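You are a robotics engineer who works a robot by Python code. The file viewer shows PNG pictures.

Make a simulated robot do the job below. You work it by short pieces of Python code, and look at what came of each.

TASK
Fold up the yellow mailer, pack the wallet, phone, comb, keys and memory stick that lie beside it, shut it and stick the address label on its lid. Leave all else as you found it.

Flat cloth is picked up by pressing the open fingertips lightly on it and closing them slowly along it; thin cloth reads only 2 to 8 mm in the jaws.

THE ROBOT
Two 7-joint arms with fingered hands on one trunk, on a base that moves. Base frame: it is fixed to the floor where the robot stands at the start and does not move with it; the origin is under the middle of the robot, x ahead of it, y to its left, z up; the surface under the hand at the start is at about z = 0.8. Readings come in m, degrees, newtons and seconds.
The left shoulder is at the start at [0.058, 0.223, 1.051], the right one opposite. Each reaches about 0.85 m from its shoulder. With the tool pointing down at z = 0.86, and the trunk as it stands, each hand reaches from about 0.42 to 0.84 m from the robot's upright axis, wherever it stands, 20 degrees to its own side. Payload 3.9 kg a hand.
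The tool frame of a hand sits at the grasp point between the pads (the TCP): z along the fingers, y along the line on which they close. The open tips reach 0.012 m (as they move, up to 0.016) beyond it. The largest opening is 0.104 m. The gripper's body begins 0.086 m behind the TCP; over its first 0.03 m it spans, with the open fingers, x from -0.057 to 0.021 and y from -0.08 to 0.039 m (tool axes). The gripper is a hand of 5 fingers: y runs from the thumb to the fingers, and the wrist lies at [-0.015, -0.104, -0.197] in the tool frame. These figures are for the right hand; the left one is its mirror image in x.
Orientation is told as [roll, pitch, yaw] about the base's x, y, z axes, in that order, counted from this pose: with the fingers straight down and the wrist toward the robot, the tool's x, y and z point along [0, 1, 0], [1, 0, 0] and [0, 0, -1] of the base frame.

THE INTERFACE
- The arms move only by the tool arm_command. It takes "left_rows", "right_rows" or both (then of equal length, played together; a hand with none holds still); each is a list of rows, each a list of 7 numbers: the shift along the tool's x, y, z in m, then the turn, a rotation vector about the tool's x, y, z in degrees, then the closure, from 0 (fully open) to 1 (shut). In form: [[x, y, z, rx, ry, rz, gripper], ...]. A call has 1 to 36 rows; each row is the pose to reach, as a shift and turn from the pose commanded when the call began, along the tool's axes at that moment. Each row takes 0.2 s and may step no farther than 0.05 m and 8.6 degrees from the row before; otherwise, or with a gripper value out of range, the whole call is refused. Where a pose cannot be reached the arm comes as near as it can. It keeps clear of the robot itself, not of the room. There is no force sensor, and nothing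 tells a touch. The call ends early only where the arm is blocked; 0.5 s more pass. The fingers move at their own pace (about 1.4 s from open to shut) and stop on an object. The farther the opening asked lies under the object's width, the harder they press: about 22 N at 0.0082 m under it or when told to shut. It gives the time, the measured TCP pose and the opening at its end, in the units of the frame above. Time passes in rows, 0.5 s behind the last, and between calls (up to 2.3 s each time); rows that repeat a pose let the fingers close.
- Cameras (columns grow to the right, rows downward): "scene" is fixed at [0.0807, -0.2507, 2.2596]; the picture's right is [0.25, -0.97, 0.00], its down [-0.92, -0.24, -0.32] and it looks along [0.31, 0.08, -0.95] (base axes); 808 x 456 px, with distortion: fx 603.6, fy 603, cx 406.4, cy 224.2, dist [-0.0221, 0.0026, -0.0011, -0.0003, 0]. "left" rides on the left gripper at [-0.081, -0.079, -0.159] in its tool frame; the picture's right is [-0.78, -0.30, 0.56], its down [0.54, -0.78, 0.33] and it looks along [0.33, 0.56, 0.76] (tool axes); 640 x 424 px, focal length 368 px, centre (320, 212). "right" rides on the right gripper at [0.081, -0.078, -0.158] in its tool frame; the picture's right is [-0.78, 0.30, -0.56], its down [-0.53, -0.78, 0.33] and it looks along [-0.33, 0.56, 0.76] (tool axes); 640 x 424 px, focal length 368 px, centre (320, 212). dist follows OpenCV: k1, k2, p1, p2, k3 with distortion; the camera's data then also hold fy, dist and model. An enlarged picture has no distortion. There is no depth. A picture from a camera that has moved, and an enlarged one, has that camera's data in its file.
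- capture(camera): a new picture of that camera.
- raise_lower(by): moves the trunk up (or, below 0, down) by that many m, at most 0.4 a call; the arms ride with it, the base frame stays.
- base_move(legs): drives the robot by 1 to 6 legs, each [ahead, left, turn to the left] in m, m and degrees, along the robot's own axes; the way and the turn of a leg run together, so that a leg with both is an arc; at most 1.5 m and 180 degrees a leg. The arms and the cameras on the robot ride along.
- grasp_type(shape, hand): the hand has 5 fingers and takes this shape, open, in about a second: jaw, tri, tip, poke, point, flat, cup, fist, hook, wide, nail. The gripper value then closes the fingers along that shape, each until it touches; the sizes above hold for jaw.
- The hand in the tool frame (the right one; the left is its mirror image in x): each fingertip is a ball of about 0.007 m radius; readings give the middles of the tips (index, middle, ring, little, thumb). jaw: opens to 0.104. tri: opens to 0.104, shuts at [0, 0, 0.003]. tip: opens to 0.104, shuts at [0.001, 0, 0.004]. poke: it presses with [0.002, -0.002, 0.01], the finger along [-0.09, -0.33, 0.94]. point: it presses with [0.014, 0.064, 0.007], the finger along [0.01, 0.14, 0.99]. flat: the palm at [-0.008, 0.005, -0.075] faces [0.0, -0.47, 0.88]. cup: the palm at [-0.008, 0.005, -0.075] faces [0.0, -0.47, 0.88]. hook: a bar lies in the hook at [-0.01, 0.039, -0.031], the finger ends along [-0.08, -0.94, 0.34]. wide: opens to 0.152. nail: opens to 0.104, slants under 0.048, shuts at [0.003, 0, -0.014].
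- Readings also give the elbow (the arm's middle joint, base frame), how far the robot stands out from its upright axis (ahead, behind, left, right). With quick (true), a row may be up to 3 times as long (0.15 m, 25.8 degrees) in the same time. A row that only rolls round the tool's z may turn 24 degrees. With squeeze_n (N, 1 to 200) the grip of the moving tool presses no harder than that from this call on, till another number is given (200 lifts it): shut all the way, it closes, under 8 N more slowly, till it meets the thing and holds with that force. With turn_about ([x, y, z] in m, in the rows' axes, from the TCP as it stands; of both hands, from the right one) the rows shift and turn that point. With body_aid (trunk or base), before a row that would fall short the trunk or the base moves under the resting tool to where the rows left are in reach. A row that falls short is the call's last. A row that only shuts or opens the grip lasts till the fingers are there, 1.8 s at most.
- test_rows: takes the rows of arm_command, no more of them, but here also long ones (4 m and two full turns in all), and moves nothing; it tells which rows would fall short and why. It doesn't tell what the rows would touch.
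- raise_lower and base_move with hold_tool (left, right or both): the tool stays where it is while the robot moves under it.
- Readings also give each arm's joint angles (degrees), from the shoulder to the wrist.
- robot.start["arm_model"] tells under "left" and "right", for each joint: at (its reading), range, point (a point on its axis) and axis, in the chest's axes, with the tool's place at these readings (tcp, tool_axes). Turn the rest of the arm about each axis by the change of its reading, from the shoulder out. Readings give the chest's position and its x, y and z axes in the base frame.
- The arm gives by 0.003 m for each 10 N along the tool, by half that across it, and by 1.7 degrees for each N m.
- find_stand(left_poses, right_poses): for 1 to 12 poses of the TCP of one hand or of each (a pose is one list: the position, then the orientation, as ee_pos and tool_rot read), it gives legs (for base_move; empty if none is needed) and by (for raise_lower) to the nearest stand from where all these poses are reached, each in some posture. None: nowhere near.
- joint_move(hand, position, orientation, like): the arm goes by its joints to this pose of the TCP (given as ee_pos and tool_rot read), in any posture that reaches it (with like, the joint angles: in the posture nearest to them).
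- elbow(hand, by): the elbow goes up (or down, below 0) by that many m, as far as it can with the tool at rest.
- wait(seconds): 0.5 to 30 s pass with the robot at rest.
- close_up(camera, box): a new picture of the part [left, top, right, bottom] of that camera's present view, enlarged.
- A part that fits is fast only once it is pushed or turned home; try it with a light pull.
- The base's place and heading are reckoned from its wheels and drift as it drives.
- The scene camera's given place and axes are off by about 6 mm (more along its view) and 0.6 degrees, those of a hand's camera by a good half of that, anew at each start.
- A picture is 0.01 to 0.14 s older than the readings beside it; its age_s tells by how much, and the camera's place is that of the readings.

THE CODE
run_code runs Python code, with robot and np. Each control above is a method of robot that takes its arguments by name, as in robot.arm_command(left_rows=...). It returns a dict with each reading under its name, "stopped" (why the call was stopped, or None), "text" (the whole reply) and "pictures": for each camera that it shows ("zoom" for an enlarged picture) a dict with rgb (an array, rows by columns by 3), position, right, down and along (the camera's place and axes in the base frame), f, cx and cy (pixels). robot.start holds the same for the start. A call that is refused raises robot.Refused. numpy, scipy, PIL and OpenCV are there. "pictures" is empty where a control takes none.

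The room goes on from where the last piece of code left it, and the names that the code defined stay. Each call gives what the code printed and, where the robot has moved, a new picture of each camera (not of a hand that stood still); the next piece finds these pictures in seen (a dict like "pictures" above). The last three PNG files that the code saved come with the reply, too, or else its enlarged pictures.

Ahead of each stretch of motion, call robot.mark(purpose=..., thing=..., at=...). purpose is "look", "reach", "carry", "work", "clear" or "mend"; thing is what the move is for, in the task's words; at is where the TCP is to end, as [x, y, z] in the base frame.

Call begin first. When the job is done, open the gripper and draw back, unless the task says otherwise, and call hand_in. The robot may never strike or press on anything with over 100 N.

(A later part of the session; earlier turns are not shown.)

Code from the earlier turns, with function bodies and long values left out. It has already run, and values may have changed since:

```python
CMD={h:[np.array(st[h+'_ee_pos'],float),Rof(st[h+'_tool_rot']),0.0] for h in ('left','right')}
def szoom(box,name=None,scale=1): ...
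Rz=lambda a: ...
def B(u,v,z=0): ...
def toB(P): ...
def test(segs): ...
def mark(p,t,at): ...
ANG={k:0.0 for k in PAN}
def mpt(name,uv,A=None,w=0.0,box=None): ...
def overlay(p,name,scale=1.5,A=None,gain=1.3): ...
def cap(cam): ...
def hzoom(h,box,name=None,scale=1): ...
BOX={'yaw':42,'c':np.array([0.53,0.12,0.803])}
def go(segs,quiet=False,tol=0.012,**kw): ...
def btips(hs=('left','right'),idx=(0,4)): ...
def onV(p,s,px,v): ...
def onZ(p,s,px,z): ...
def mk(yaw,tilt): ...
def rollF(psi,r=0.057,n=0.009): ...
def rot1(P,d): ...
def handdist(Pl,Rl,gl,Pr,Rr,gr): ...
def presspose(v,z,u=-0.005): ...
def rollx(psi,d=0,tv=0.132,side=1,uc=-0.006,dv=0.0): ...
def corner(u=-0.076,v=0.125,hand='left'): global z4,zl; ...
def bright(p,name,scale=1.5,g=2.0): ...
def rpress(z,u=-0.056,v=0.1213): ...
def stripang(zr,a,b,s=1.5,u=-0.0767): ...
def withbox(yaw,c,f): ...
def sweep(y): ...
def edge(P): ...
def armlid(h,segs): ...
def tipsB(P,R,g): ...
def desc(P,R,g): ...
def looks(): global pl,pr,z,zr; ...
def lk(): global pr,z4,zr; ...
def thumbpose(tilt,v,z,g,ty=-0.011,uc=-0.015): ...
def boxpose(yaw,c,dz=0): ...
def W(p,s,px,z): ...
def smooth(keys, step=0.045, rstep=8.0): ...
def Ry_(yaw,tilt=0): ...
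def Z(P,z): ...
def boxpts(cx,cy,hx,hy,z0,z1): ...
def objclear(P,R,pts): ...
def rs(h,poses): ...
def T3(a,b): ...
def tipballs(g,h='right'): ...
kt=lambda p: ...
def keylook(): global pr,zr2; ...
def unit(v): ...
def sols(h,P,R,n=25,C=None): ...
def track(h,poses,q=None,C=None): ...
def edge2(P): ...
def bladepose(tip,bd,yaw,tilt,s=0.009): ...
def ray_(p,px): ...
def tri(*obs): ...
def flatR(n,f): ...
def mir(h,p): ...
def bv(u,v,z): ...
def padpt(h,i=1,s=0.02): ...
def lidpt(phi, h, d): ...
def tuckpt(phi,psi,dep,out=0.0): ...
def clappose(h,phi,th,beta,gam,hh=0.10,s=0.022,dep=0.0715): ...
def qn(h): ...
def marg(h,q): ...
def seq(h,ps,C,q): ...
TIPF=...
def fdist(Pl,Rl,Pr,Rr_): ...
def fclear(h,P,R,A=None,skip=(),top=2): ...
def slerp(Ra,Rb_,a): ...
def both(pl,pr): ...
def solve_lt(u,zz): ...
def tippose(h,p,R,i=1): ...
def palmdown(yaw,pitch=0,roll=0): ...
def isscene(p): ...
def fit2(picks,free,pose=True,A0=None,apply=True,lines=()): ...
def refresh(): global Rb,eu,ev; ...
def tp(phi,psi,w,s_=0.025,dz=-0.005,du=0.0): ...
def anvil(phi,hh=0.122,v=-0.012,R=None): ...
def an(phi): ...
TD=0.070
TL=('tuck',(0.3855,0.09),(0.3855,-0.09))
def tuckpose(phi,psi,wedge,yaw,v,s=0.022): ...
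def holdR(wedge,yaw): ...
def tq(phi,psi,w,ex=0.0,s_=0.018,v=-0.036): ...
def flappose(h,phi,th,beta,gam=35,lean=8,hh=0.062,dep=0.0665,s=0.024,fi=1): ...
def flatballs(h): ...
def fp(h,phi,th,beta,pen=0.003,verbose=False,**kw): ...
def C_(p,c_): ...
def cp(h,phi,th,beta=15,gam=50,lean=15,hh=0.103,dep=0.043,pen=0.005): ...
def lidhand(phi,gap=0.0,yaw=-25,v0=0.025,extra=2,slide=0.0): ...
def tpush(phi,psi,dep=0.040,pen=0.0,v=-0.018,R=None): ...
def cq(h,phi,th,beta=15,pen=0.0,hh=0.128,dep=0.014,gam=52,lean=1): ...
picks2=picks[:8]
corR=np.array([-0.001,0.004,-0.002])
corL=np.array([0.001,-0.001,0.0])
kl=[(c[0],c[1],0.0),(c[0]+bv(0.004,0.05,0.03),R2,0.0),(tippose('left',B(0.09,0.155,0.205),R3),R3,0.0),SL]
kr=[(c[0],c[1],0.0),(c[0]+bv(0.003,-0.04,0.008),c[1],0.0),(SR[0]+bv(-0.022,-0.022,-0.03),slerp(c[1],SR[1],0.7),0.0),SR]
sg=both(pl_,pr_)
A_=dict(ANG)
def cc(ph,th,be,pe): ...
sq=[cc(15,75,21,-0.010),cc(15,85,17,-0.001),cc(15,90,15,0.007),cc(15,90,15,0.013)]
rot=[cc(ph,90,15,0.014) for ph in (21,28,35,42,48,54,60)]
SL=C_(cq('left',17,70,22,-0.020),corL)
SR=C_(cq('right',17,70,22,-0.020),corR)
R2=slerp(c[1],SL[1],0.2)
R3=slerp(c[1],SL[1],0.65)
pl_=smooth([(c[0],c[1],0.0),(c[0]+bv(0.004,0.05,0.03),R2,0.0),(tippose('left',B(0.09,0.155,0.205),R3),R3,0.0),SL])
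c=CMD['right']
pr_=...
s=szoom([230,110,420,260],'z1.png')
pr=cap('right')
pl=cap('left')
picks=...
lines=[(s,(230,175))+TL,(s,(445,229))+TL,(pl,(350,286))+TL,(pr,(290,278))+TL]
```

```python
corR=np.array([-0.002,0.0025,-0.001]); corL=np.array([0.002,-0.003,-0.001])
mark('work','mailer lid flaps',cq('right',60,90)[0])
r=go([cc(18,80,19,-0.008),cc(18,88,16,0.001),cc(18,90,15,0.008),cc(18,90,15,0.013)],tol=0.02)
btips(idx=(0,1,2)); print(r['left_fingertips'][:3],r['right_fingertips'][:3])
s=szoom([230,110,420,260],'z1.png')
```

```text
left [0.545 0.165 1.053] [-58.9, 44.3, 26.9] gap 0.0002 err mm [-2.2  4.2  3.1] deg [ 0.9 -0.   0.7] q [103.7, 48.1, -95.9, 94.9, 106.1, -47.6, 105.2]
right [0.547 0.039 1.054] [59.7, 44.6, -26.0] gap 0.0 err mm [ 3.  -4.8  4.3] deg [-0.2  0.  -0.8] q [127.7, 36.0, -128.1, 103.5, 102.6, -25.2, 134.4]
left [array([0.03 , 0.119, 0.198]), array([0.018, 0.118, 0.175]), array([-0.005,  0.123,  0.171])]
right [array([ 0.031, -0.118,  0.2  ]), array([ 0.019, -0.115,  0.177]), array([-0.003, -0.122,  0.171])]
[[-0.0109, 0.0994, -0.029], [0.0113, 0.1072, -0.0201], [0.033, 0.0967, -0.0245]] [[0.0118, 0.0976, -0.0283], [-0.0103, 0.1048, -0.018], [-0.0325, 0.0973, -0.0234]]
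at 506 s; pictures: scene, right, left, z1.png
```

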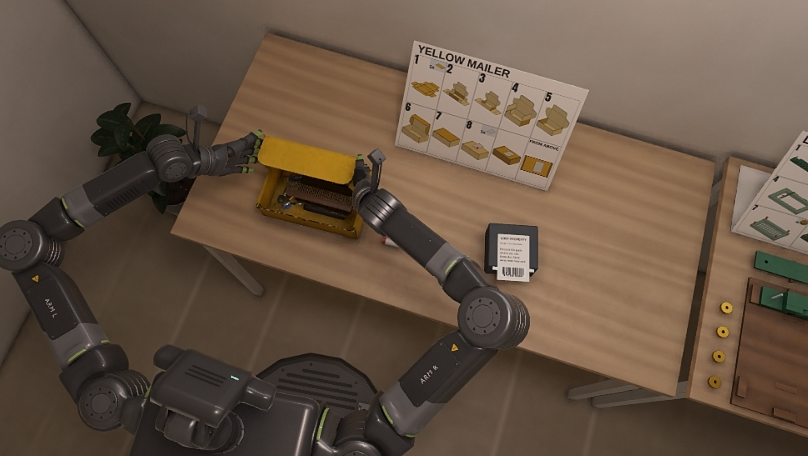

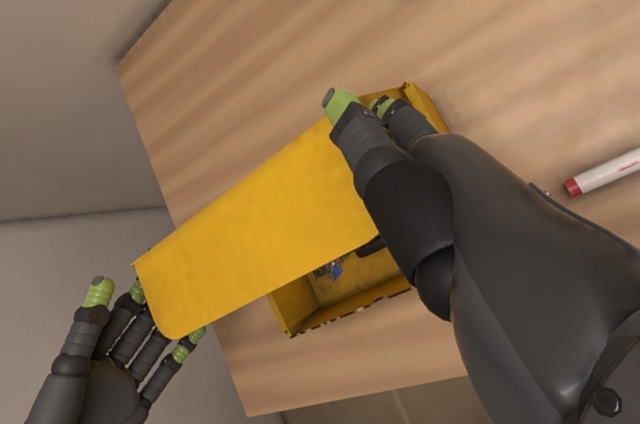

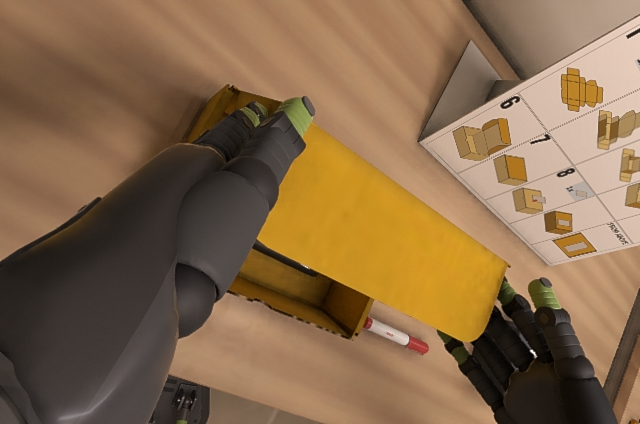

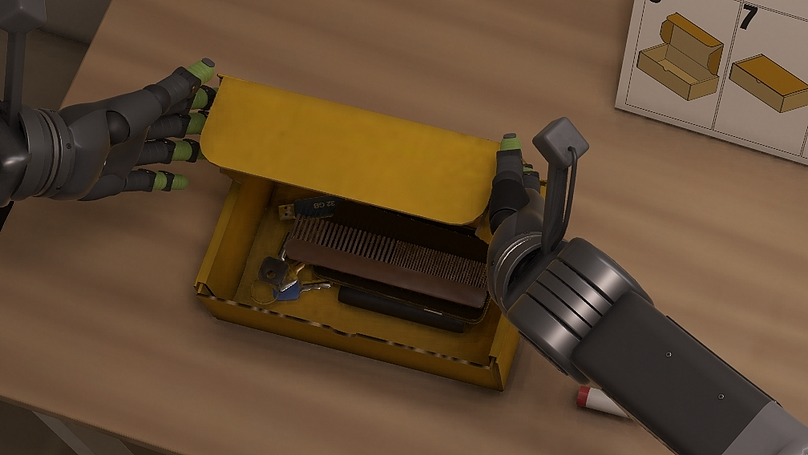

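```python
corR=np.array([-0.002,0.0025,-0.004]); corL=np.array([0.002,-0.003,-0.004])
r=go([cc(ph,90,15,0.013) for ph in (24,30,36,42)],tol=0.02)
btips(idx=(0,1,2)); print(r['left_fingertips'][:3],r['right_fingertips'][:3])
s=szoom([230,130,420,270],'z1.png')
```

```text
left [0.502 0.167 1.018] [-59.0, 44.1, 27.1] gap 0.0958 err mm [-1.9  6.1  2.8] deg [ 0.9 -0.2  1. ] q [102.7, 54.2, -98.7, 106.4, 98.9, -42.9, 112.1]
right [0.505 0.037 1.019] [59.5, 44.3, -26.5] gap 0.0961 err mm [ 4.9 -6.5  4.3] deg [-0.5 -0.2 -1.2] q [121.9, 41.5, -122.6, 113.8, 79.5, -29.4, 153.6]
left [array([-0.014,  0.115,  0.164]), array([-0.025,  0.12 ,  0.142]), array([-0.048,  0.125,  0.136])]
right [array([-0.012, -0.117,  0.165]), array([-0.023, -0.119,  0.143]), array([-0.045, -0.124,  0.137])]
[[-0.0122, 0.0962, -0.024], [0.011, 0.1058, -0.0205], [0.033, 0.0967, -0.0245]] [[0.0114, 0.0965, -0.0245], [-0.0114, 0.1051, -0.0194], [-0.0325, 0.0973, -0.0234]]
at 507 s; pictures: scene, right, left, z1.png
```

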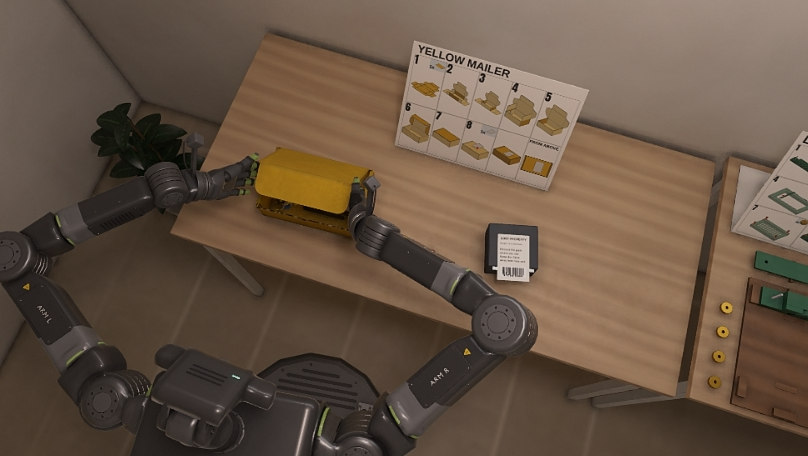

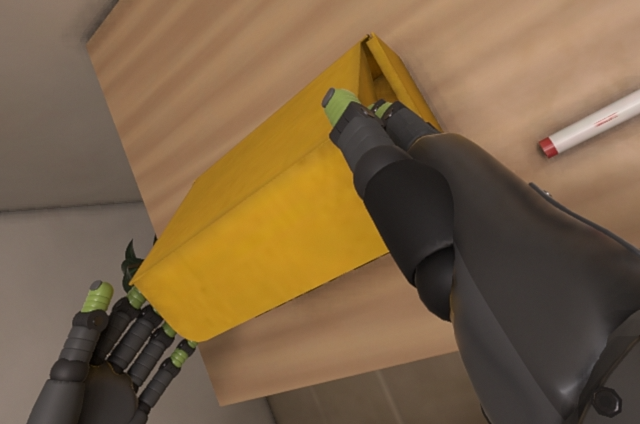

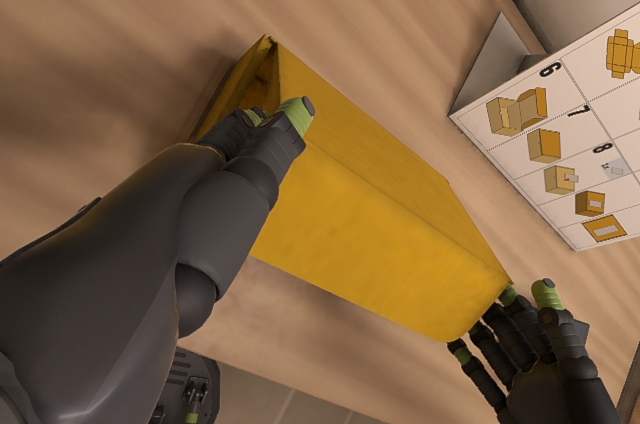

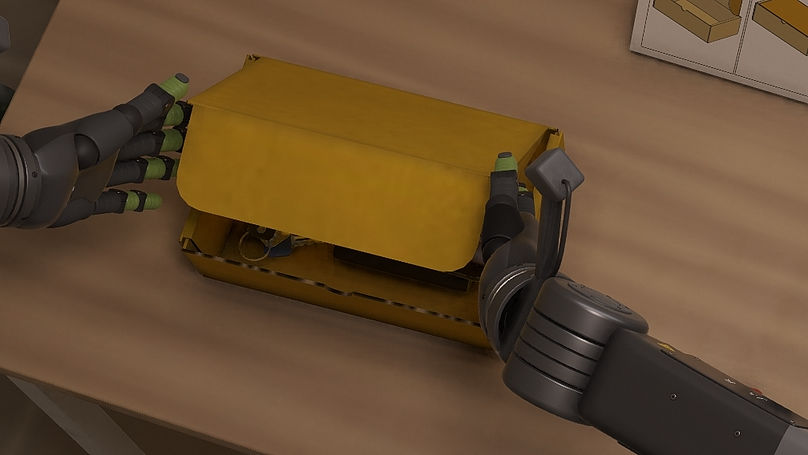

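```python
sg=[cc(ph,90,15,0.013) for ph in (48,54,59,64)]
r=go(sg+[sg[-1]]*2,tol=0.02)
btips(idx=(0,1,2))
s=szoom([230,130,420,270],'z1.png')
```

```text
left [0.476 0.163 0.976] [-59.5, 44.4, 26.0] gap 0.0 err mm [-2.5  2.4  3.2] deg [ 0.4 -0.1  0.3] q [101.3, 56.9, -103.6, 112.1, 93.6, -36.9, 115.0]
right [0.478 0.041 0.977] [60.0, 44.7, -25.1] gap 0.0961 err mm [ 2.4 -3.2  4.4] deg [ 0.   0.  -0.1] q [109.5, 45.7, -113.5, 119.5, 64.3, -35.0, 161.0]
left [array([-0.039,  0.112,  0.122]), array([-0.05 ,  0.115,  0.1  ]), array([-0.073,  0.12 ,  0.094])]
right [array([-0.04 , -0.11 ,  0.123]), array([-0.05 , -0.114,  0.1  ]), array([-0.071, -0.12 ,  0.094])]
at 509 s; pictures: scene, right, left, z1.png
```

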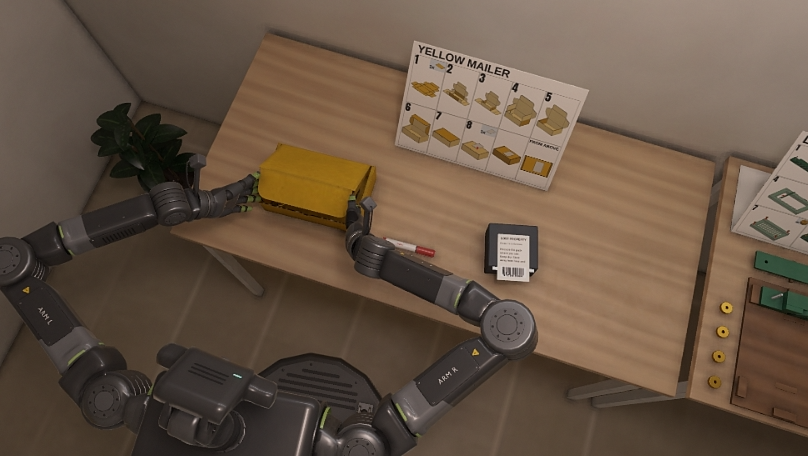

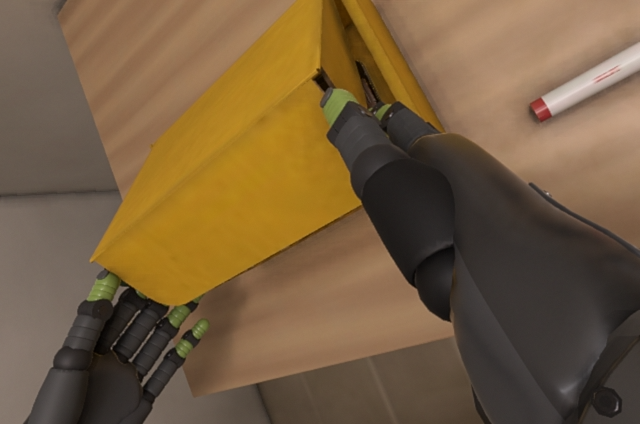

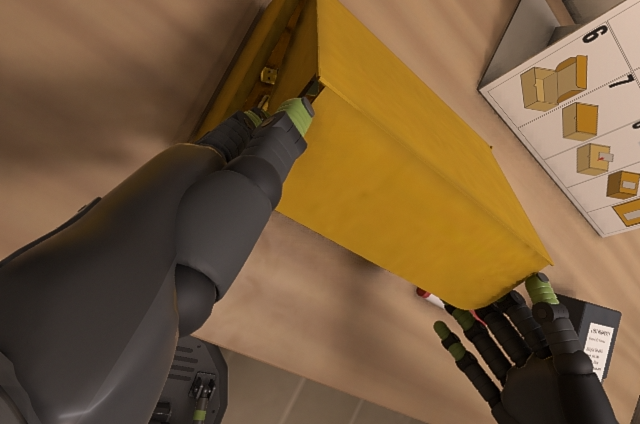

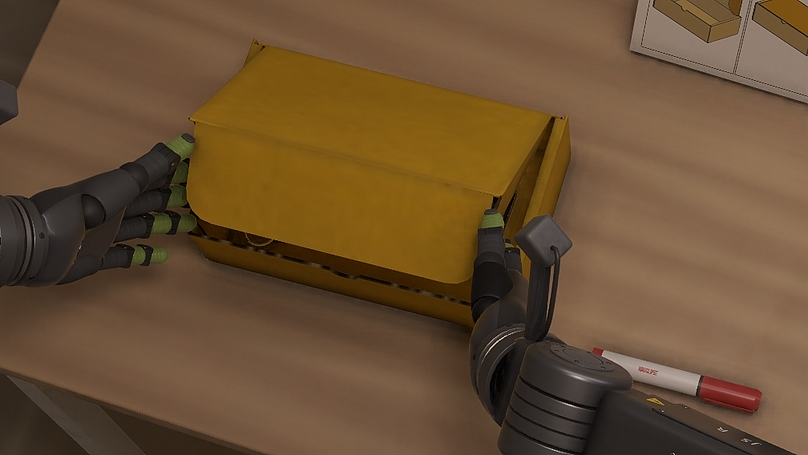

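```python
pr=cap('right'); pl=cap('left')
picks=[(s,(501,195),'lid',(0.3155,-0.116)),(s,(190,120),'lid',(0.3155,0.116)),(pl,(318,78),'lid',(0.3155,0.116)),(pr,(321,68),'lid',(0.3155,-0.116)),(pl,(552,265),'lid',(0.3155,-0.116)),(pr,(90,260),'lid',(0.3155,0.116)),
 (s,(209,259),'base',(-0.0795,0.125)),(s,(563,118),'back',(0.1595,-0.1235)),(s,(257,42),'back',(0.1595,0.1235))]
lines=[(s,(230,228))+TL,(s,(440,282))+TL,(pl,(300,225))+TL,(pr,(340,220))+TL,(s,(250,246),'front',(-0.158,0.1),(-0.158,-0.1)),(s,(440,296),'front',(-0.158,0.1),(-0.158,-0.1))]
ANG.update(lid=48,flL=105,flR=105)
fit2(picks,['lid','tuck','front'],pose=True,lines=lines); Rb=Rz(BOX['yaw'])
btips(idx=(0,1,2,4))
overlay(s,'z1.png',1.1); overlay(pr,'z2.png',1.3)
```

```text
{'lid': 50.1, 'tuck': 69.2, 'front': 86.4} yaw 0.12 [0.597 0.103 0.803] res [2.2 0.1 1.5 3.4 1.6 2.4 1.9 2.5 2.7] [ 0.9  0.7  0.9 -1.7  0.5 -0.5]
left [array([-0.05 ,  0.112,  0.122]), array([-0.062,  0.115,  0.1  ]), array([-0.085,  0.12 ,  0.094]), array([-0.057,  0.115,  0.175])]
right [array([-0.051, -0.109,  0.123]), array([-0.061, -0.114,  0.1  ]), array([-0.083, -0.119,  0.094]), array([-0.055, -0.114,  0.177])]
at 509 s; pictures: z1.png, z2.png
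```

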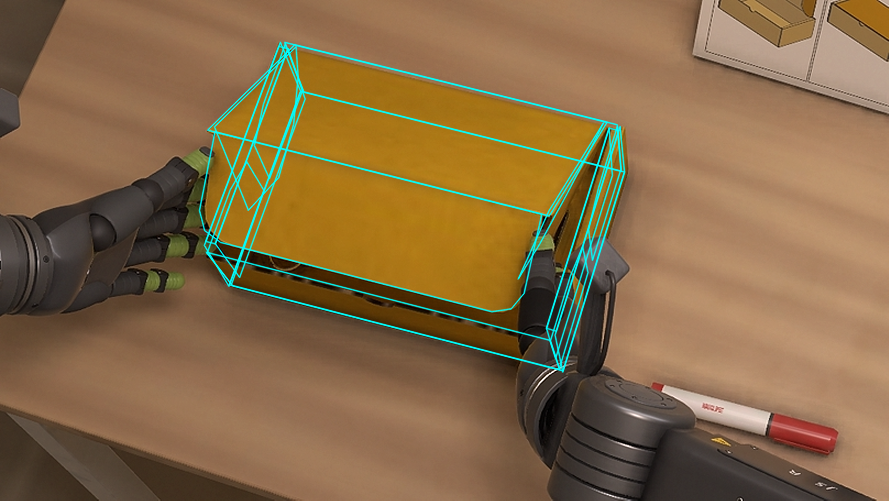

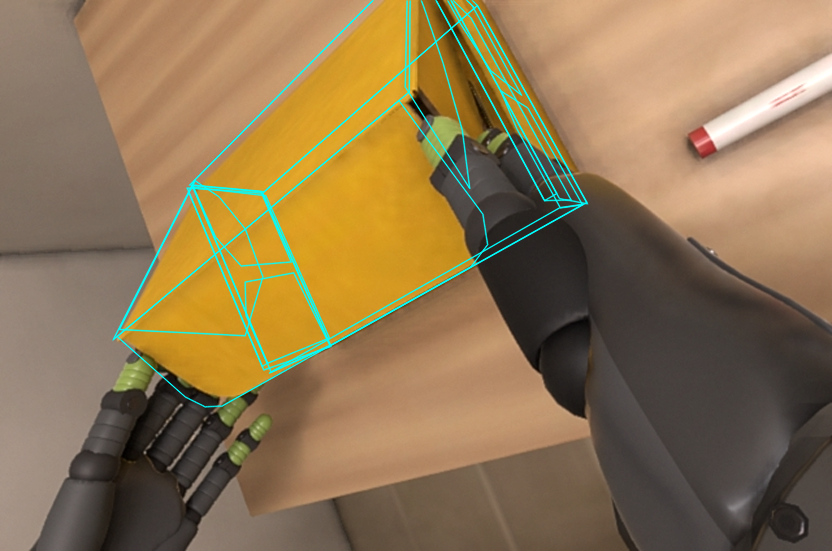

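```python
PLa,RLa,_=lidhand(58,0.088,slide=0.012)
c=CMD['left']
R1=slerp(c[1],RLa,0.1);R2=slerp(c[1],RLa,0.45);R3=slerp(c[1],RLa,0.85)
kl=[(c[0],c[1],0.0),(c[0]+bv(0.0,0.035,0.004),c[1],0.0),(tippose('left',B(0.0,0.18,0.155),R1),R1,0.0),(tippose('left',B(0.09,0.15,0.20),R2),R2,0.0),(PLa+bv(0.004,0.04,0.02),R3,0.0),(PLa,RLa,0.0)]
pl_=smooth(kl)
Rt=palmdown(33,18,0)
PRw=tippose('right',B(-0.128,-0.035,0.158),Rt)
c=CMD['right']
R1=slerp(c[1],Rt,0.15);R2=slerp(c[1],Rt,0.6)
kr=[(c[0],c[1],0.0),(c[0]+bv(0.0,-0.035,0.004),c[1],0.0),(tippose('right',B(-0.10,-0.16,0.12),R1),R1,0.0),(tippose('right',B(-0.14,-0.11,0.145),R2),R2,0.0),(PRw,Rt,0.0)]
pr_=smooth(kr)
# both leave the flaps in the same row
sg=both(pl_,pr_)
for a in sg:
    o=[]
    for ph in (26,38,49):
        A_=dict(ANG);A_.update(lid=ph+1,flL=86,flR=86,tuck=72); o.append((fclear('left',*a['l'][:2],A_,top=1)[0][0],fclear('right',*a['r'][:2],A_,top=1)[0][0]))
    print(np.round(toB(a['l'][0]),3),np.round(toB(a['r'][0]),3),o,fdist(*a['l'][:2],*a['r'][:2])[0])
test(sg)
```

```text
[-0.117  0.098  0.176] [-0.123 -0.096  0.174] [(22.4, 19.5), (17.6, 15.7), (18.9, 15.8)] 276
[-0.088  0.123  0.207] [-0.149 -0.106  0.176] [(41.4, 34.1), (43.2, 28.3), (43.1, 30.0)] 309
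[-0.062  0.129  0.223] [-0.178 -0.11   0.177] [(45.7, 46.0), (47.3, 44.2), (54.3, 33.4)] 322
[-0.045  0.127  0.228] [-0.195 -0.109  0.175] [(40.5, 53.2), (51.6, 48.2), (60.5, 32.4)] 320
[-0.031  0.124  0.231] [-0.21  -0.108  0.17 ] [(43.0, 59.1), (57.5, 48.8), (70.1, 32.9)] 318
[-0.017  0.12   0.233] [-0.224 -0.106  0.164] [(51.2, 63.8), (66.8, 52.3), (79.5, 35.3)] 316
[-0.003  0.116  0.232] [-0.236 -0.104  0.157] [(61.6, 67.9), (75.3, 56.4), (88.7, 39.8)] 316
[0.016 0.11  0.22 ] [-0.244 -0.101  0.15 ] [(67.3, 72.0), (81.9, 59.7), (94.7, 41.0)] 314
[0.035 0.104 0.199] [-0.247 -0.099  0.144] [(61.8, 75.5), (86.0, 62.1), (95.6, 38.8)] 306
[0.051 0.096 0.175] [-0.248 -0.097  0.139] [(51.1, 78.2), (81.7, 57.5), (91.5, 34.9)] 290
[0.059 0.085 0.155] [-0.246 -0.094  0.135] [(39.3, 80.0), (70.8, 54.8), (86.8, 33.8)] 263
[0.059 0.069 0.142] [-0.243 -0.091  0.131] [(27.9, 81.6), (57.6, 52.9), (85.6, 33.3)] 227
[0.055 0.042 0.131] [-0.238 -0.088  0.127] [(14.5, 82.6), (45.8, 49.5), (73.9, 31.2)] 187
[0.055 0.042 0.131] [-0.23  -0.084  0.124] [(14.5, 79.5), (45.8, 43.6), (73.9, 27.5)] 180
[0.055 0.042 0.131] [-0.219 -0.081  0.121] [(14.5, 72.4), (45.8, 36.3), (73.9, 22.5)] 172
15 rows: every row is in reach
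left fingertips at the last pose, as now bent (base frame): [[0.741, 0.104, 0.957], [0.755, 0.121, 0.945], [0.755, 0.145, 0.944], [0.744, 0.175, 0.952], [0.696, 0.098, 0.986]]
right fingertips at the last pose, as now bent (base frame): [[0.45, 0.079, 0.968], [0.471, 0.065, 0.963], [0.474, 0.042, 0.966], [0.467, 0.01, 0.975], [0.398, 0.079, 0.982]]
at 509 s; pictures: scene, right
```

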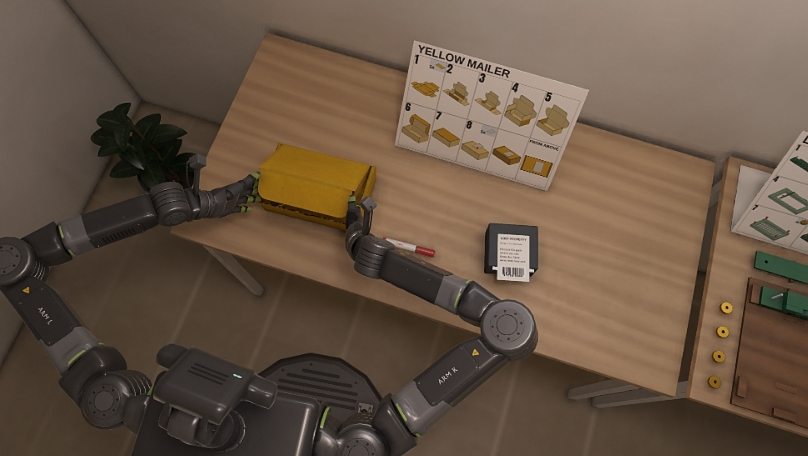

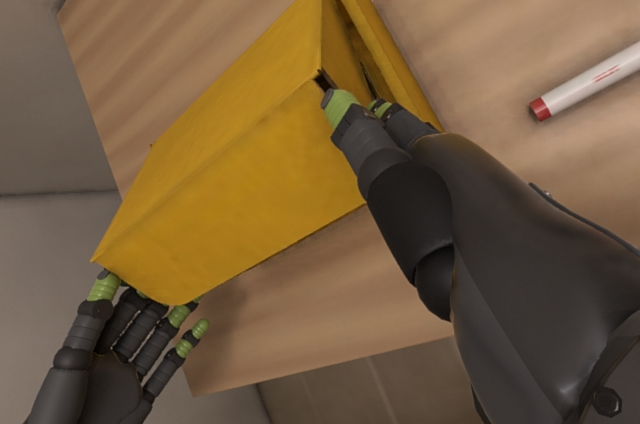

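```python
sg[0]['n']=2
mark('reach','mailer lid',PLa)
r=go(sg,tol=0.02)
s=szoom([230,110,420,260],'z1.png')
```

```text
left [0.648 0.145 0.935] [-13.6, 3.6, -21.9] gap 0.0959 err mm [-4.1 -0.   1.2] deg [ 0.2  0.3 -0.1] q [95.5, 19.8, -94.4, 55.3, 100.9, -52.4, 10.7]
right [0.382 0.019 0.925] [0.0, -10.2, 32.9] gap 0.0 err mm [ 3.5 -2.   0.9] deg [ 0.1 -0.1 -0.2] q [124.4, 28.9, -129.4, 138.6, 33.2, -55.1, 107.4]
at 513 s; pictures: scene, right, left, z1.png
```

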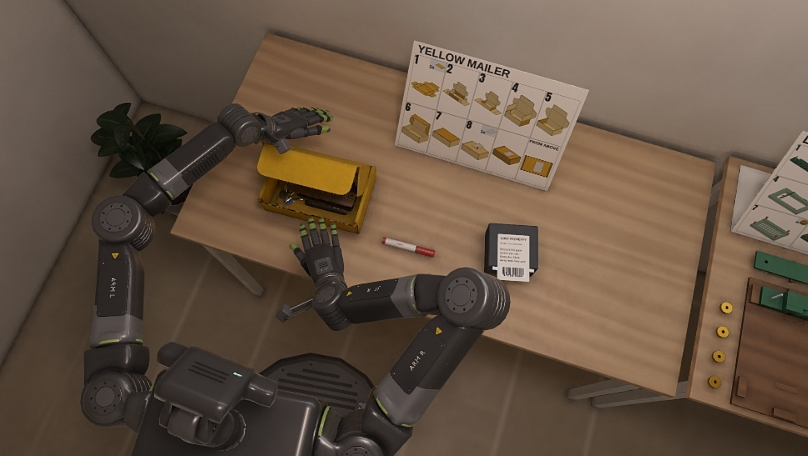

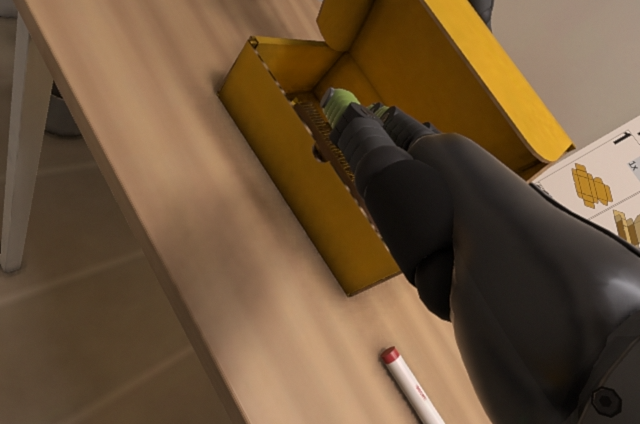

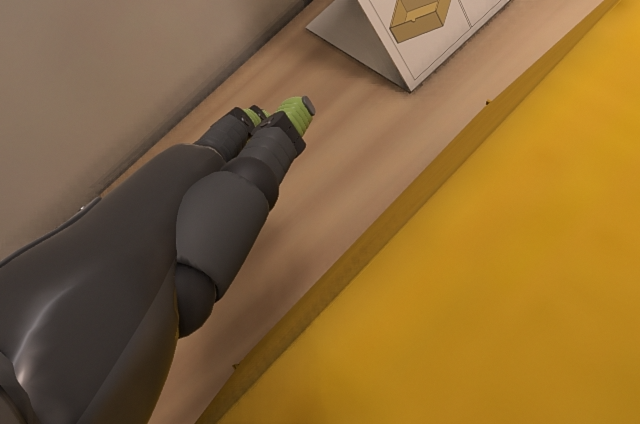

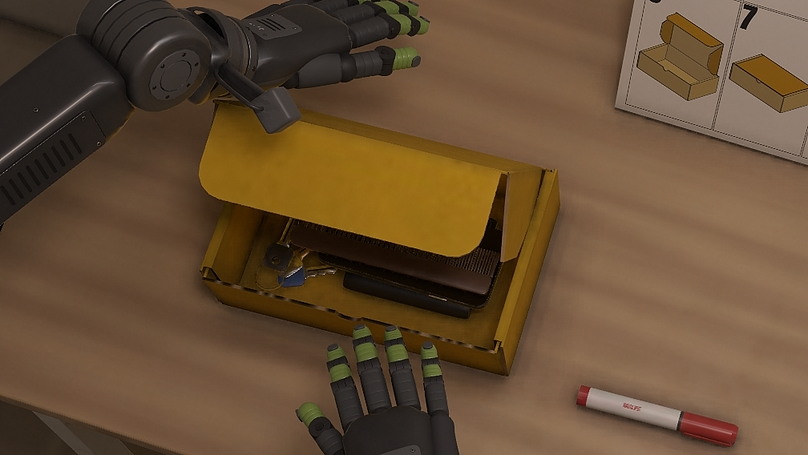

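```python
pr=cap('right'); pl=cap('left')
picks=[(s,(506,173),'lid',(0.3155,-0.116)),(s,(215,103),'lid',(0.3155,0.116)),(s,(503,262),'flR',(0.2855,-0.185)),(pr,(573,146),'lid',(0.3155,-0.116)),
 (s,(203,278),'front',(-0.158,0.1235)),(s,(221,302),'base',(-0.0795,0.125)),(s,(507,375),'base',(-0.0795,-0.125)),(s,(495,352),'front',(-0.158,-0.1235)),(s,(553,169),'back',(0.1595,-0.1235)),(pr,(220,94),'base',(-0.0795,0.125)),(pr,(349,295),'base',(-0.0795,-0.125)),(pl,(488,102),'back',(0.1595,-0.1235)),(pl,(235,366),'back',(0.1595,0.1235))]
lines=[(s,(230,202))+TL,(s,(440,254))+TL,(pr,(440,20))+TL,(pr,(520,130))+TL]
ANG.update(lid=30,flL=85,flR=85)
fit2(picks,['lid','tuck','flR','front'],pose=True,lines=lines); Rb=Rz(BOX['yaw'])
z1=szoom([335,155,385,205],'z1.png'); bright(z1,'z1.png',1,1.6)
z2=hzoom('right',[270,0,390,80],'z2.png'); bright(z2,'z2.png',1,1.8)
```

```text
{'lid': 29.5, 'tuck': 67.3, 'flR': 83.6, 'front': 85.2} yaw 0.39 [0.598 0.103 0.803] res [1.6 1.5 1.1 3.6 0.4 3.  1.4 0.2 2.3 5.8 3.8 3.  5.2] [-2.2 -2.1  0.7  0.4]
at 513 s; pictures: z1.png, z2.png
```

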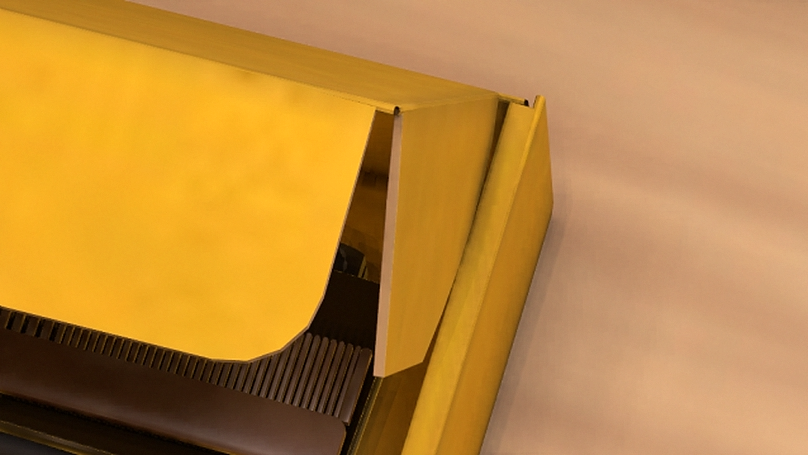

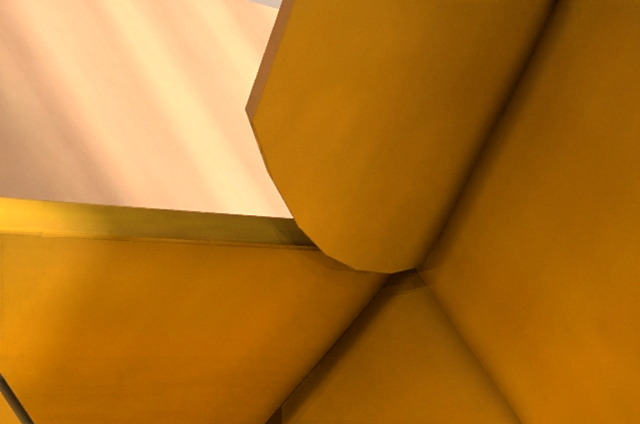

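```python
corL=np.array([0.003,0,-0.001])
mark('work','mailer lid',lidhand(58)[0])
sg=[{'l':C_(lidhand(58,g_,slide=sl),corL),'n':1} for g_,sl in [(0.068,0.014),(0.052,0.009),(0.036,0.005),(0.02,0.002),(0.006,0.0),(-0.004,0)]]
r=go(sg,tol=0.025); print(r['left_fingertips'])
btips(hs=('left',),idx=(0,1,2,3,4))
s=szoom([230,130,420,270],'z1.png'); pr=cap('right'); bright(pr,'z2.png',1.2,1.3)
```

```text
left [0.591 0.145 0.866] [-13.7, 3.6, -21.3] gap 0.0959 err mm [-3.   0.6  2.7] deg [0.1 0.3 0.2] q [92.2, 28.3, -101.0, 74.5, 90.7, -42.4, 25.3]
[[-0.0122, 0.0961, -0.0251], [0.011, 0.1058, -0.0205], [0.033, 0.0967, -0.0245], [0.0547, 0.0742, -0.0354], [-0.04, 0.0574, -0.0473]]
left [array([0.082, 0.001, 0.084]), array([0.099, 0.018, 0.074]), array([0.099, 0.042, 0.073]), array([0.087, 0.072, 0.08 ]), array([ 0.04 , -0.005,  0.115])]
at 515 s; pictures: scene, left, z1.png, z2.png
```

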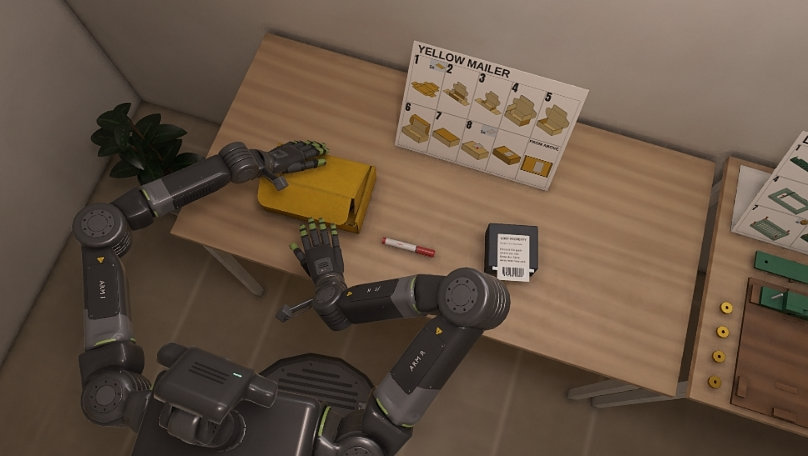

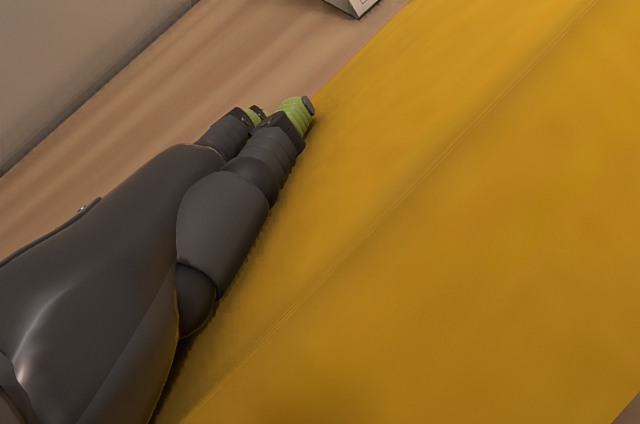

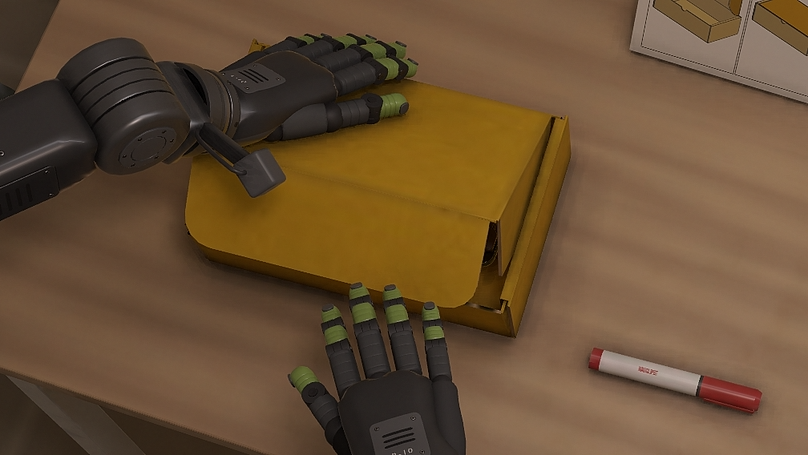

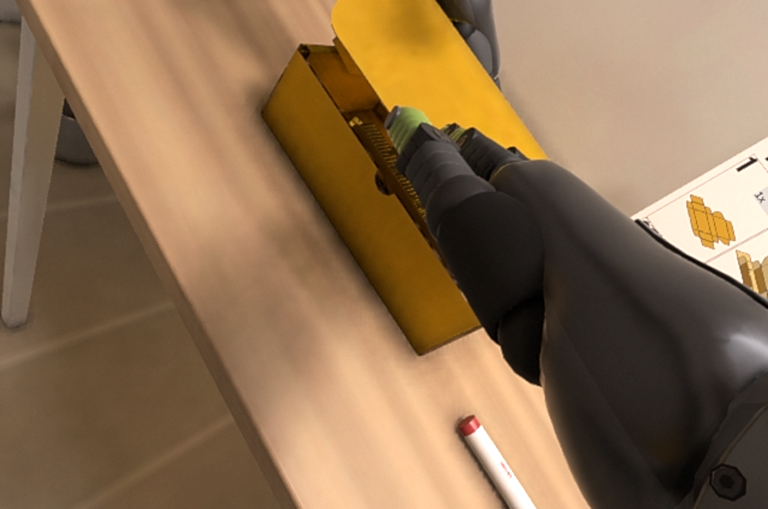

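```python
picks=[(s,(498,221),'lid',(0.3155,-0.116)),(s,(515,337),'base',(-0.0795,-0.125)),(s,(503,313),'front',(-0.158,-0.1235)),(s,(562,118),'back',(0.1595,-0.1235)),(s,(210,259),'base',(-0.0795,0.125)),(pr,(219,94),'base',(-0.0795,0.125)),(pr,(349,295),'base',(-0.0795,-0.125))]
lines=[(s,(230,252))+TL,(s,(330,281))+TL,(s,(445,307))+TL,(pr,(290,42))+TL,(pr,(320,85))+TL]
ANG.update(lid=58)
fit2(picks,['lid','tuck','front'],pose=True,lines=lines); Rb=Rz(BOX['yaw'])
ph=ANG['lid']-1
print('tip',np.round(tuckpt(ph,ANG['tuck'],TD,0.0015),4),'wall top',np.round(toB(mpt('front',(-0.158,0),None,0.0)[0]),4))
for ps_ in (100,104,108): 
    u,z=tuckpt(ph,ps_,TD,0.0015); print(ps_,round(u,4),round(z,4),'rho',round(np.hypot(u-0.082,z-0.0785),4))
btips(hs=('right',),idx=(0,1,2,3))
```

```text
{'lid': 58.4, 'tuck': 62.2, 'front': 84.5} yaw -0.01 [0.599 0.102 0.803] res [1.5 1.5 1.  3.8 1.7 3.3 2.8] [ 0.2 -1.9  0.7 -0.4 -0. ]
tip [-0.111  0.129] wall top [-0.087 -0.     0.078]
100 -0.0777 0.0985 rho 0.161
104 -0.0732 0.0967 rho 0.1562
108 -0.0685 0.0952 rho 0.1514
right [array([-0.148, -0.023,  0.162]), array([-0.128, -0.037,  0.159]), array([-0.123, -0.06 ,  0.162]), array([-0.131, -0.092,  0.171])]
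at 515 s; pictures: none, as the robot has not moved
```

```python
Rt=palmdown(30,18,0)
corR=np.array([-0.003,0.002,-0.001])
LH=C_(lidhand(58,-0.012,extra=4.5),corL+[0.001,0,0])
def tpr(phi,psi,pen,dep=0.042): return C_(tpush(phi,psi,dep,pen,v=-0.002,R=Rt),corR)
steps=[tpr(57.4,62,-0.008),tpr(57.4,72,0.002),tpr(57.4,84,0.004),tpr(57.4,95,0.005),tpr(57.4,103,0.006)]
print([fdist(*LH[:2],*p_[:2])[0] for p_ in steps])
sg=[{'r':steps[0],'l':LH,'n':2}]+[{'r':p_,'n':1} for p_ in steps[1:]]
mark('work','mailer lid tuck flap',steps[-1][0])
r=go(sg,tol=0.025); print(r['left_fingertips'],r['right_fingertips'])
btips(idx=(0,1,2,3))
s=szoom([230,130,420,270],'z1.png')
```

```text
[65, 69, 66, 62, 58]
left [0.59  0.146 0.864] [-14.6, 5.4, -21.6] gap 0.0 err mm [-0.9  1.9  2.7] deg [-0.  -0.2  0.4] q [91.6, 27.6, -100.0, 72.5, 93.4, -44.4, 22.7]
right [0.437 0.058 0.891] [-0.1, -11.1, 30.2] gap 0.0 err mm [ 0.3 -2.6  2.4] deg [ 0.4 -0.9  0.2] q [116.7, 20.9, -128.9, 124.2, 31.4, -53.1, 108.6]
[[-0.0118, 0.0973, -0.0258], [0.011, 0.1058, -0.0205], [0.033, 0.0967, -0.0245], [0.0547, 0.0742, -0.0354], [-0.04, 0.0574, -0.0473]] [[0.012, 0.0966, -0.0237], [-0.0115, 0.105, -0.0202], [-0.03, 0.0982, -0.0251], [-0.0553, 0.0754, -0.0365], [0.0412, 0.0573, -0.0477]]
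left [array([0.082, 0.003, 0.079]), array([0.097, 0.019, 0.068]), array([0.097, 0.043, 0.067]), array([0.085, 0.074, 0.074])]
right [array([-0.09 ,  0.012,  0.13 ]), array([-0.071, -0.003,  0.128]), array([-0.068, -0.023,  0.132]), array([-0.076, -0.058,  0.139])]
at 517 s; pictures: scene, right, left, z1.png
```

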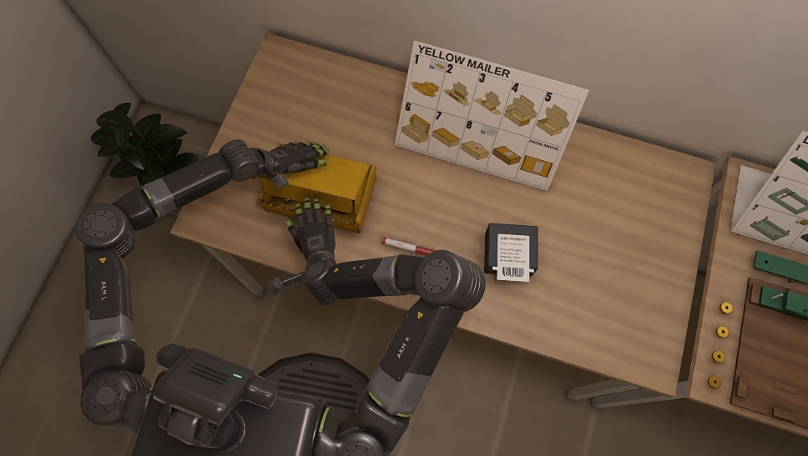

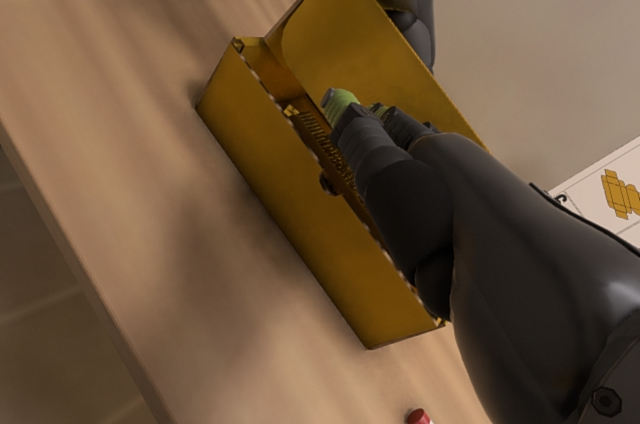

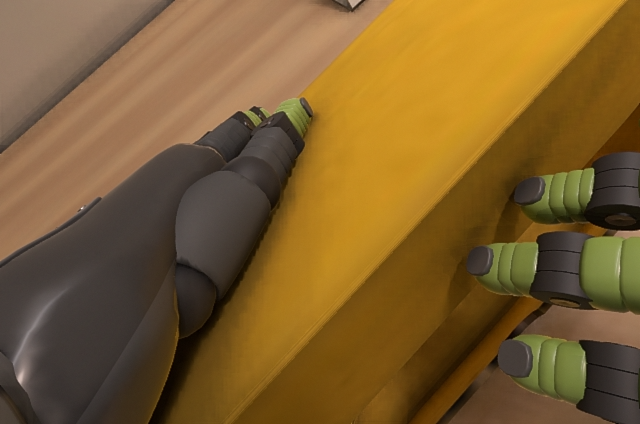

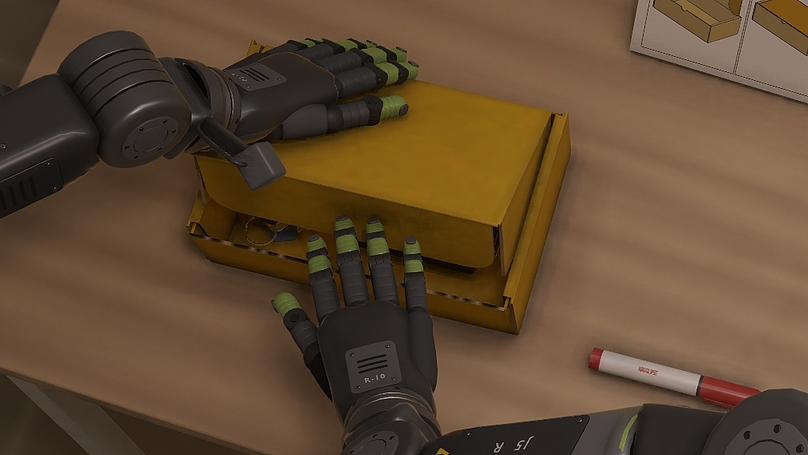

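```python
pr=cap('right'); pl=cap('left')
picks=[(s,(499,225),'lid',(0.3155,-0.116)),(s,(517,334),'base',(-0.0795,-0.125)),(s,(505,310),'front',(-0.158,-0.1235)),(s,(561,115),'back',(0.1595,-0.1235)),(s,(210,259),'base',(-0.0795,0.125)),(s,(190,234),'front',(-0.158,0.1235)),(pr,(197,109),'base',(-0.0795,0.125)),(pr,(367,349),'base',(-0.0795,-0.125))]
lines=[(s,(240,211))+TL,(s,(300,226))+TL,(s,(460,265))+TL,(pr,(296,75))+TL,(pr,(318,103))+TL]
ANG.update(lid=59,tuck=100)
fit2(picks,['lid','tuck','front'],pose=True,lines=lines); Rb=Rz(BOX['yaw'])
ph=ANG['lid']-1
u,z=tuckpt(ph,ANG['tuck'],TD,0.0015); print('tip',round(u,4),round(z,4),'rho',round(np.hypot(u-0.082,z-0.0785),4),'wall',np.round(toB(mpt('front',(-0.158,0),None,0.0)[0]),4))
btips(hs=('right',),idx=(0,1,2,3))
for ph2 in (62,66,70,72):
    P,R,g=tpr(ph2,103,0.006); A_=dict(ANG);A_.update(lid=ph2+1,tuck=101)
    print(ph2,fclear('right',P,R,A_,skip=('tuck',),top=1),np.round(tuckpt(ph2,101,TD,0.0015),4),fdist(*lidhand(ph2,-0.012,extra=4.5)[:2],P,R))
```

```text
{'lid': 59.1, 'tuck': 109.9, 'front': 84.9} yaw 0.6 [0.599 0.102 0.803] res [1.1 2.  1.  3.3 2.6 0.7 1.7 2.4] [-0.1 -0.3  0.   0.1  1. ]
tip -0.0664 0.0929 rho 0.1491 wall [-0.086 -0.     0.078]
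right [array([-0.09 ,  0.014,  0.13 ]), array([-0.071, -0.003,  0.128]), array([-0.068, -0.022,  0.132]), array([-0.077, -0.056,  0.139])]
62 [(25.4, 'front', 'f1_0')] [-0.078  0.085] (57, 'f4_10', 'f1_0')
66 [(15.0, 'front', 'f1_0')] [-0.078  0.074] (57, 'f4_10', 'f1_0')
70 [(5.5, 'front', 'f1_0')] [-0.077  0.063] (57, 'f4_10', 'f1_0')
72 [(1.6, 'front', 'f1_1')] [-0.076  0.057] (57, 'f4_10', 'f1_0')
at 517 s; pictures: none, as the robot has not moved
```

```python
def lh(phi,gap=-0.012,extra=4.5): return C_(lidhand(phi,gap,extra=extra),corL+[0.001,0,0])
mark('work','mailer lid',lidhand(90)[0])
sg=[{'l':lh(p_),'r':tpr(p_,102,0.005,dep=d_),'n':1} for p_,d_ in [(62,0.042),(66,0.041),(69,0.040),(72,0.038)]]
r=go(sg,tol=0.025)
s=szoom([230,130,420,270],'z1.png')
```

```text
left [0.598 0.146 0.844] [-9.3, -7.6, -21.4] gap 0.0 err mm [-1.1  1.9  5.4] deg [ 0.  -0.2  0.1] q [90.2, 31.0, -105.6, 81.4, 68.7, -29.2, 41.0]
right [0.429 0.058 0.857] [0.0, -10.2, 30.2] gap 0.0 err mm [ 0.6 -2.2  3.1] deg [ 0.  -0.1  0.2] q [108.3, 21.9, -127.4, 123.0, 26.2, -56.5, 107.3]
at 518 s; pictures: scene, right, left, z1.png
```

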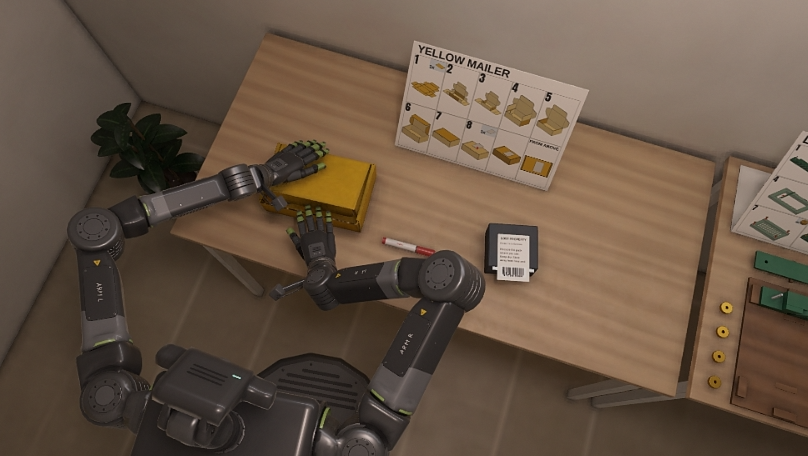

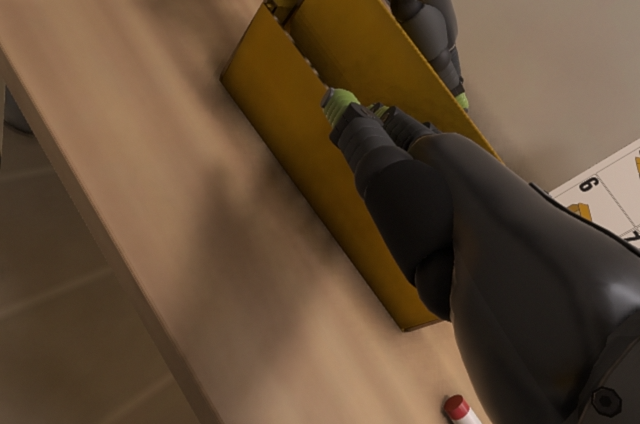

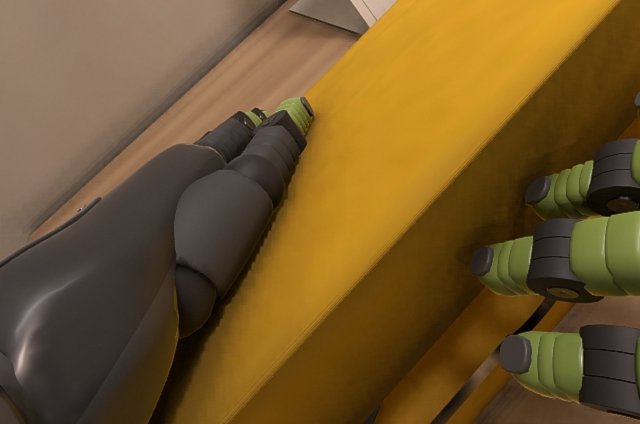

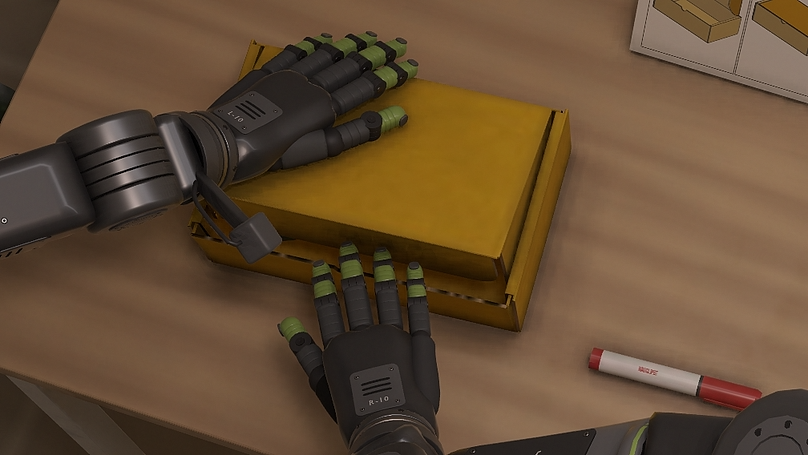

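```python
c=CMD['right']
PRf=tippose('right',B(-0.108,-0.012,0.060),Rt)+corR
sg=[{'r':(c[0]+bv(-0.018,0,0.003),Rt,0.0),'n':1},{'r':(c[0]+bv(-0.036,-0.004,-0.002),Rt,0.0),'l':lh(76),'n':1},{'r':(PRf+[0,0,0.012],Rt,0.0),'l':lh(81,-0.011,4),'n':1},{'r':(PRf,Rt,0.0),'l':lh(86,-0.010,3),'n':1},{'l':lh(90,-0.009,1.5),'n':1}]
print(fdist(*lh(90,-0.009,1.5)[:2],PRf,Rt))
r=go(sg,tol=0.025); print(r['left_fingertips'])
btips(hs=('left',),idx=(0,1,2,3,4))
s=szoom([230,130,420,270],'z1.png')
```

```text
(30, 'cam', 'f0_5')
left [0.619 0.145 0.818] [-0.7, -26.8, -23.9] gap 0.0959 err mm [-1.2  0.9  4.5] deg [-0.  -0.1  0.2] q [70.5, 34.0, -89.0, 85.5, 14.2, -25.8, 65.9]
right [0.397 0.048 0.826] [0.2, -10.0, 29.9] gap 0.0 err mm [ 2.5 -2.   1.2] deg [ 0.1  0.2 -0.1] q [102.4, 22.8, -128.1, 127.4, 19.4, -63.1, 110.2]
[[-0.0121, 0.0962, -0.0261], [0.0114, 0.1063, -0.019], [0.033, 0.0967, -0.0245], [0.0547, 0.0742, -0.0354], [-0.0403, 0.0567, -0.0476]]
left [array([0.083, 0.002, 0.082]), array([0.104, 0.018, 0.08 ]), array([0.103, 0.042, 0.08 ]), array([0.089, 0.072, 0.08 ]), array([ 0.03 , -0.005,  0.084])]
at 520 s; pictures: scene, right, left, z1.png
```

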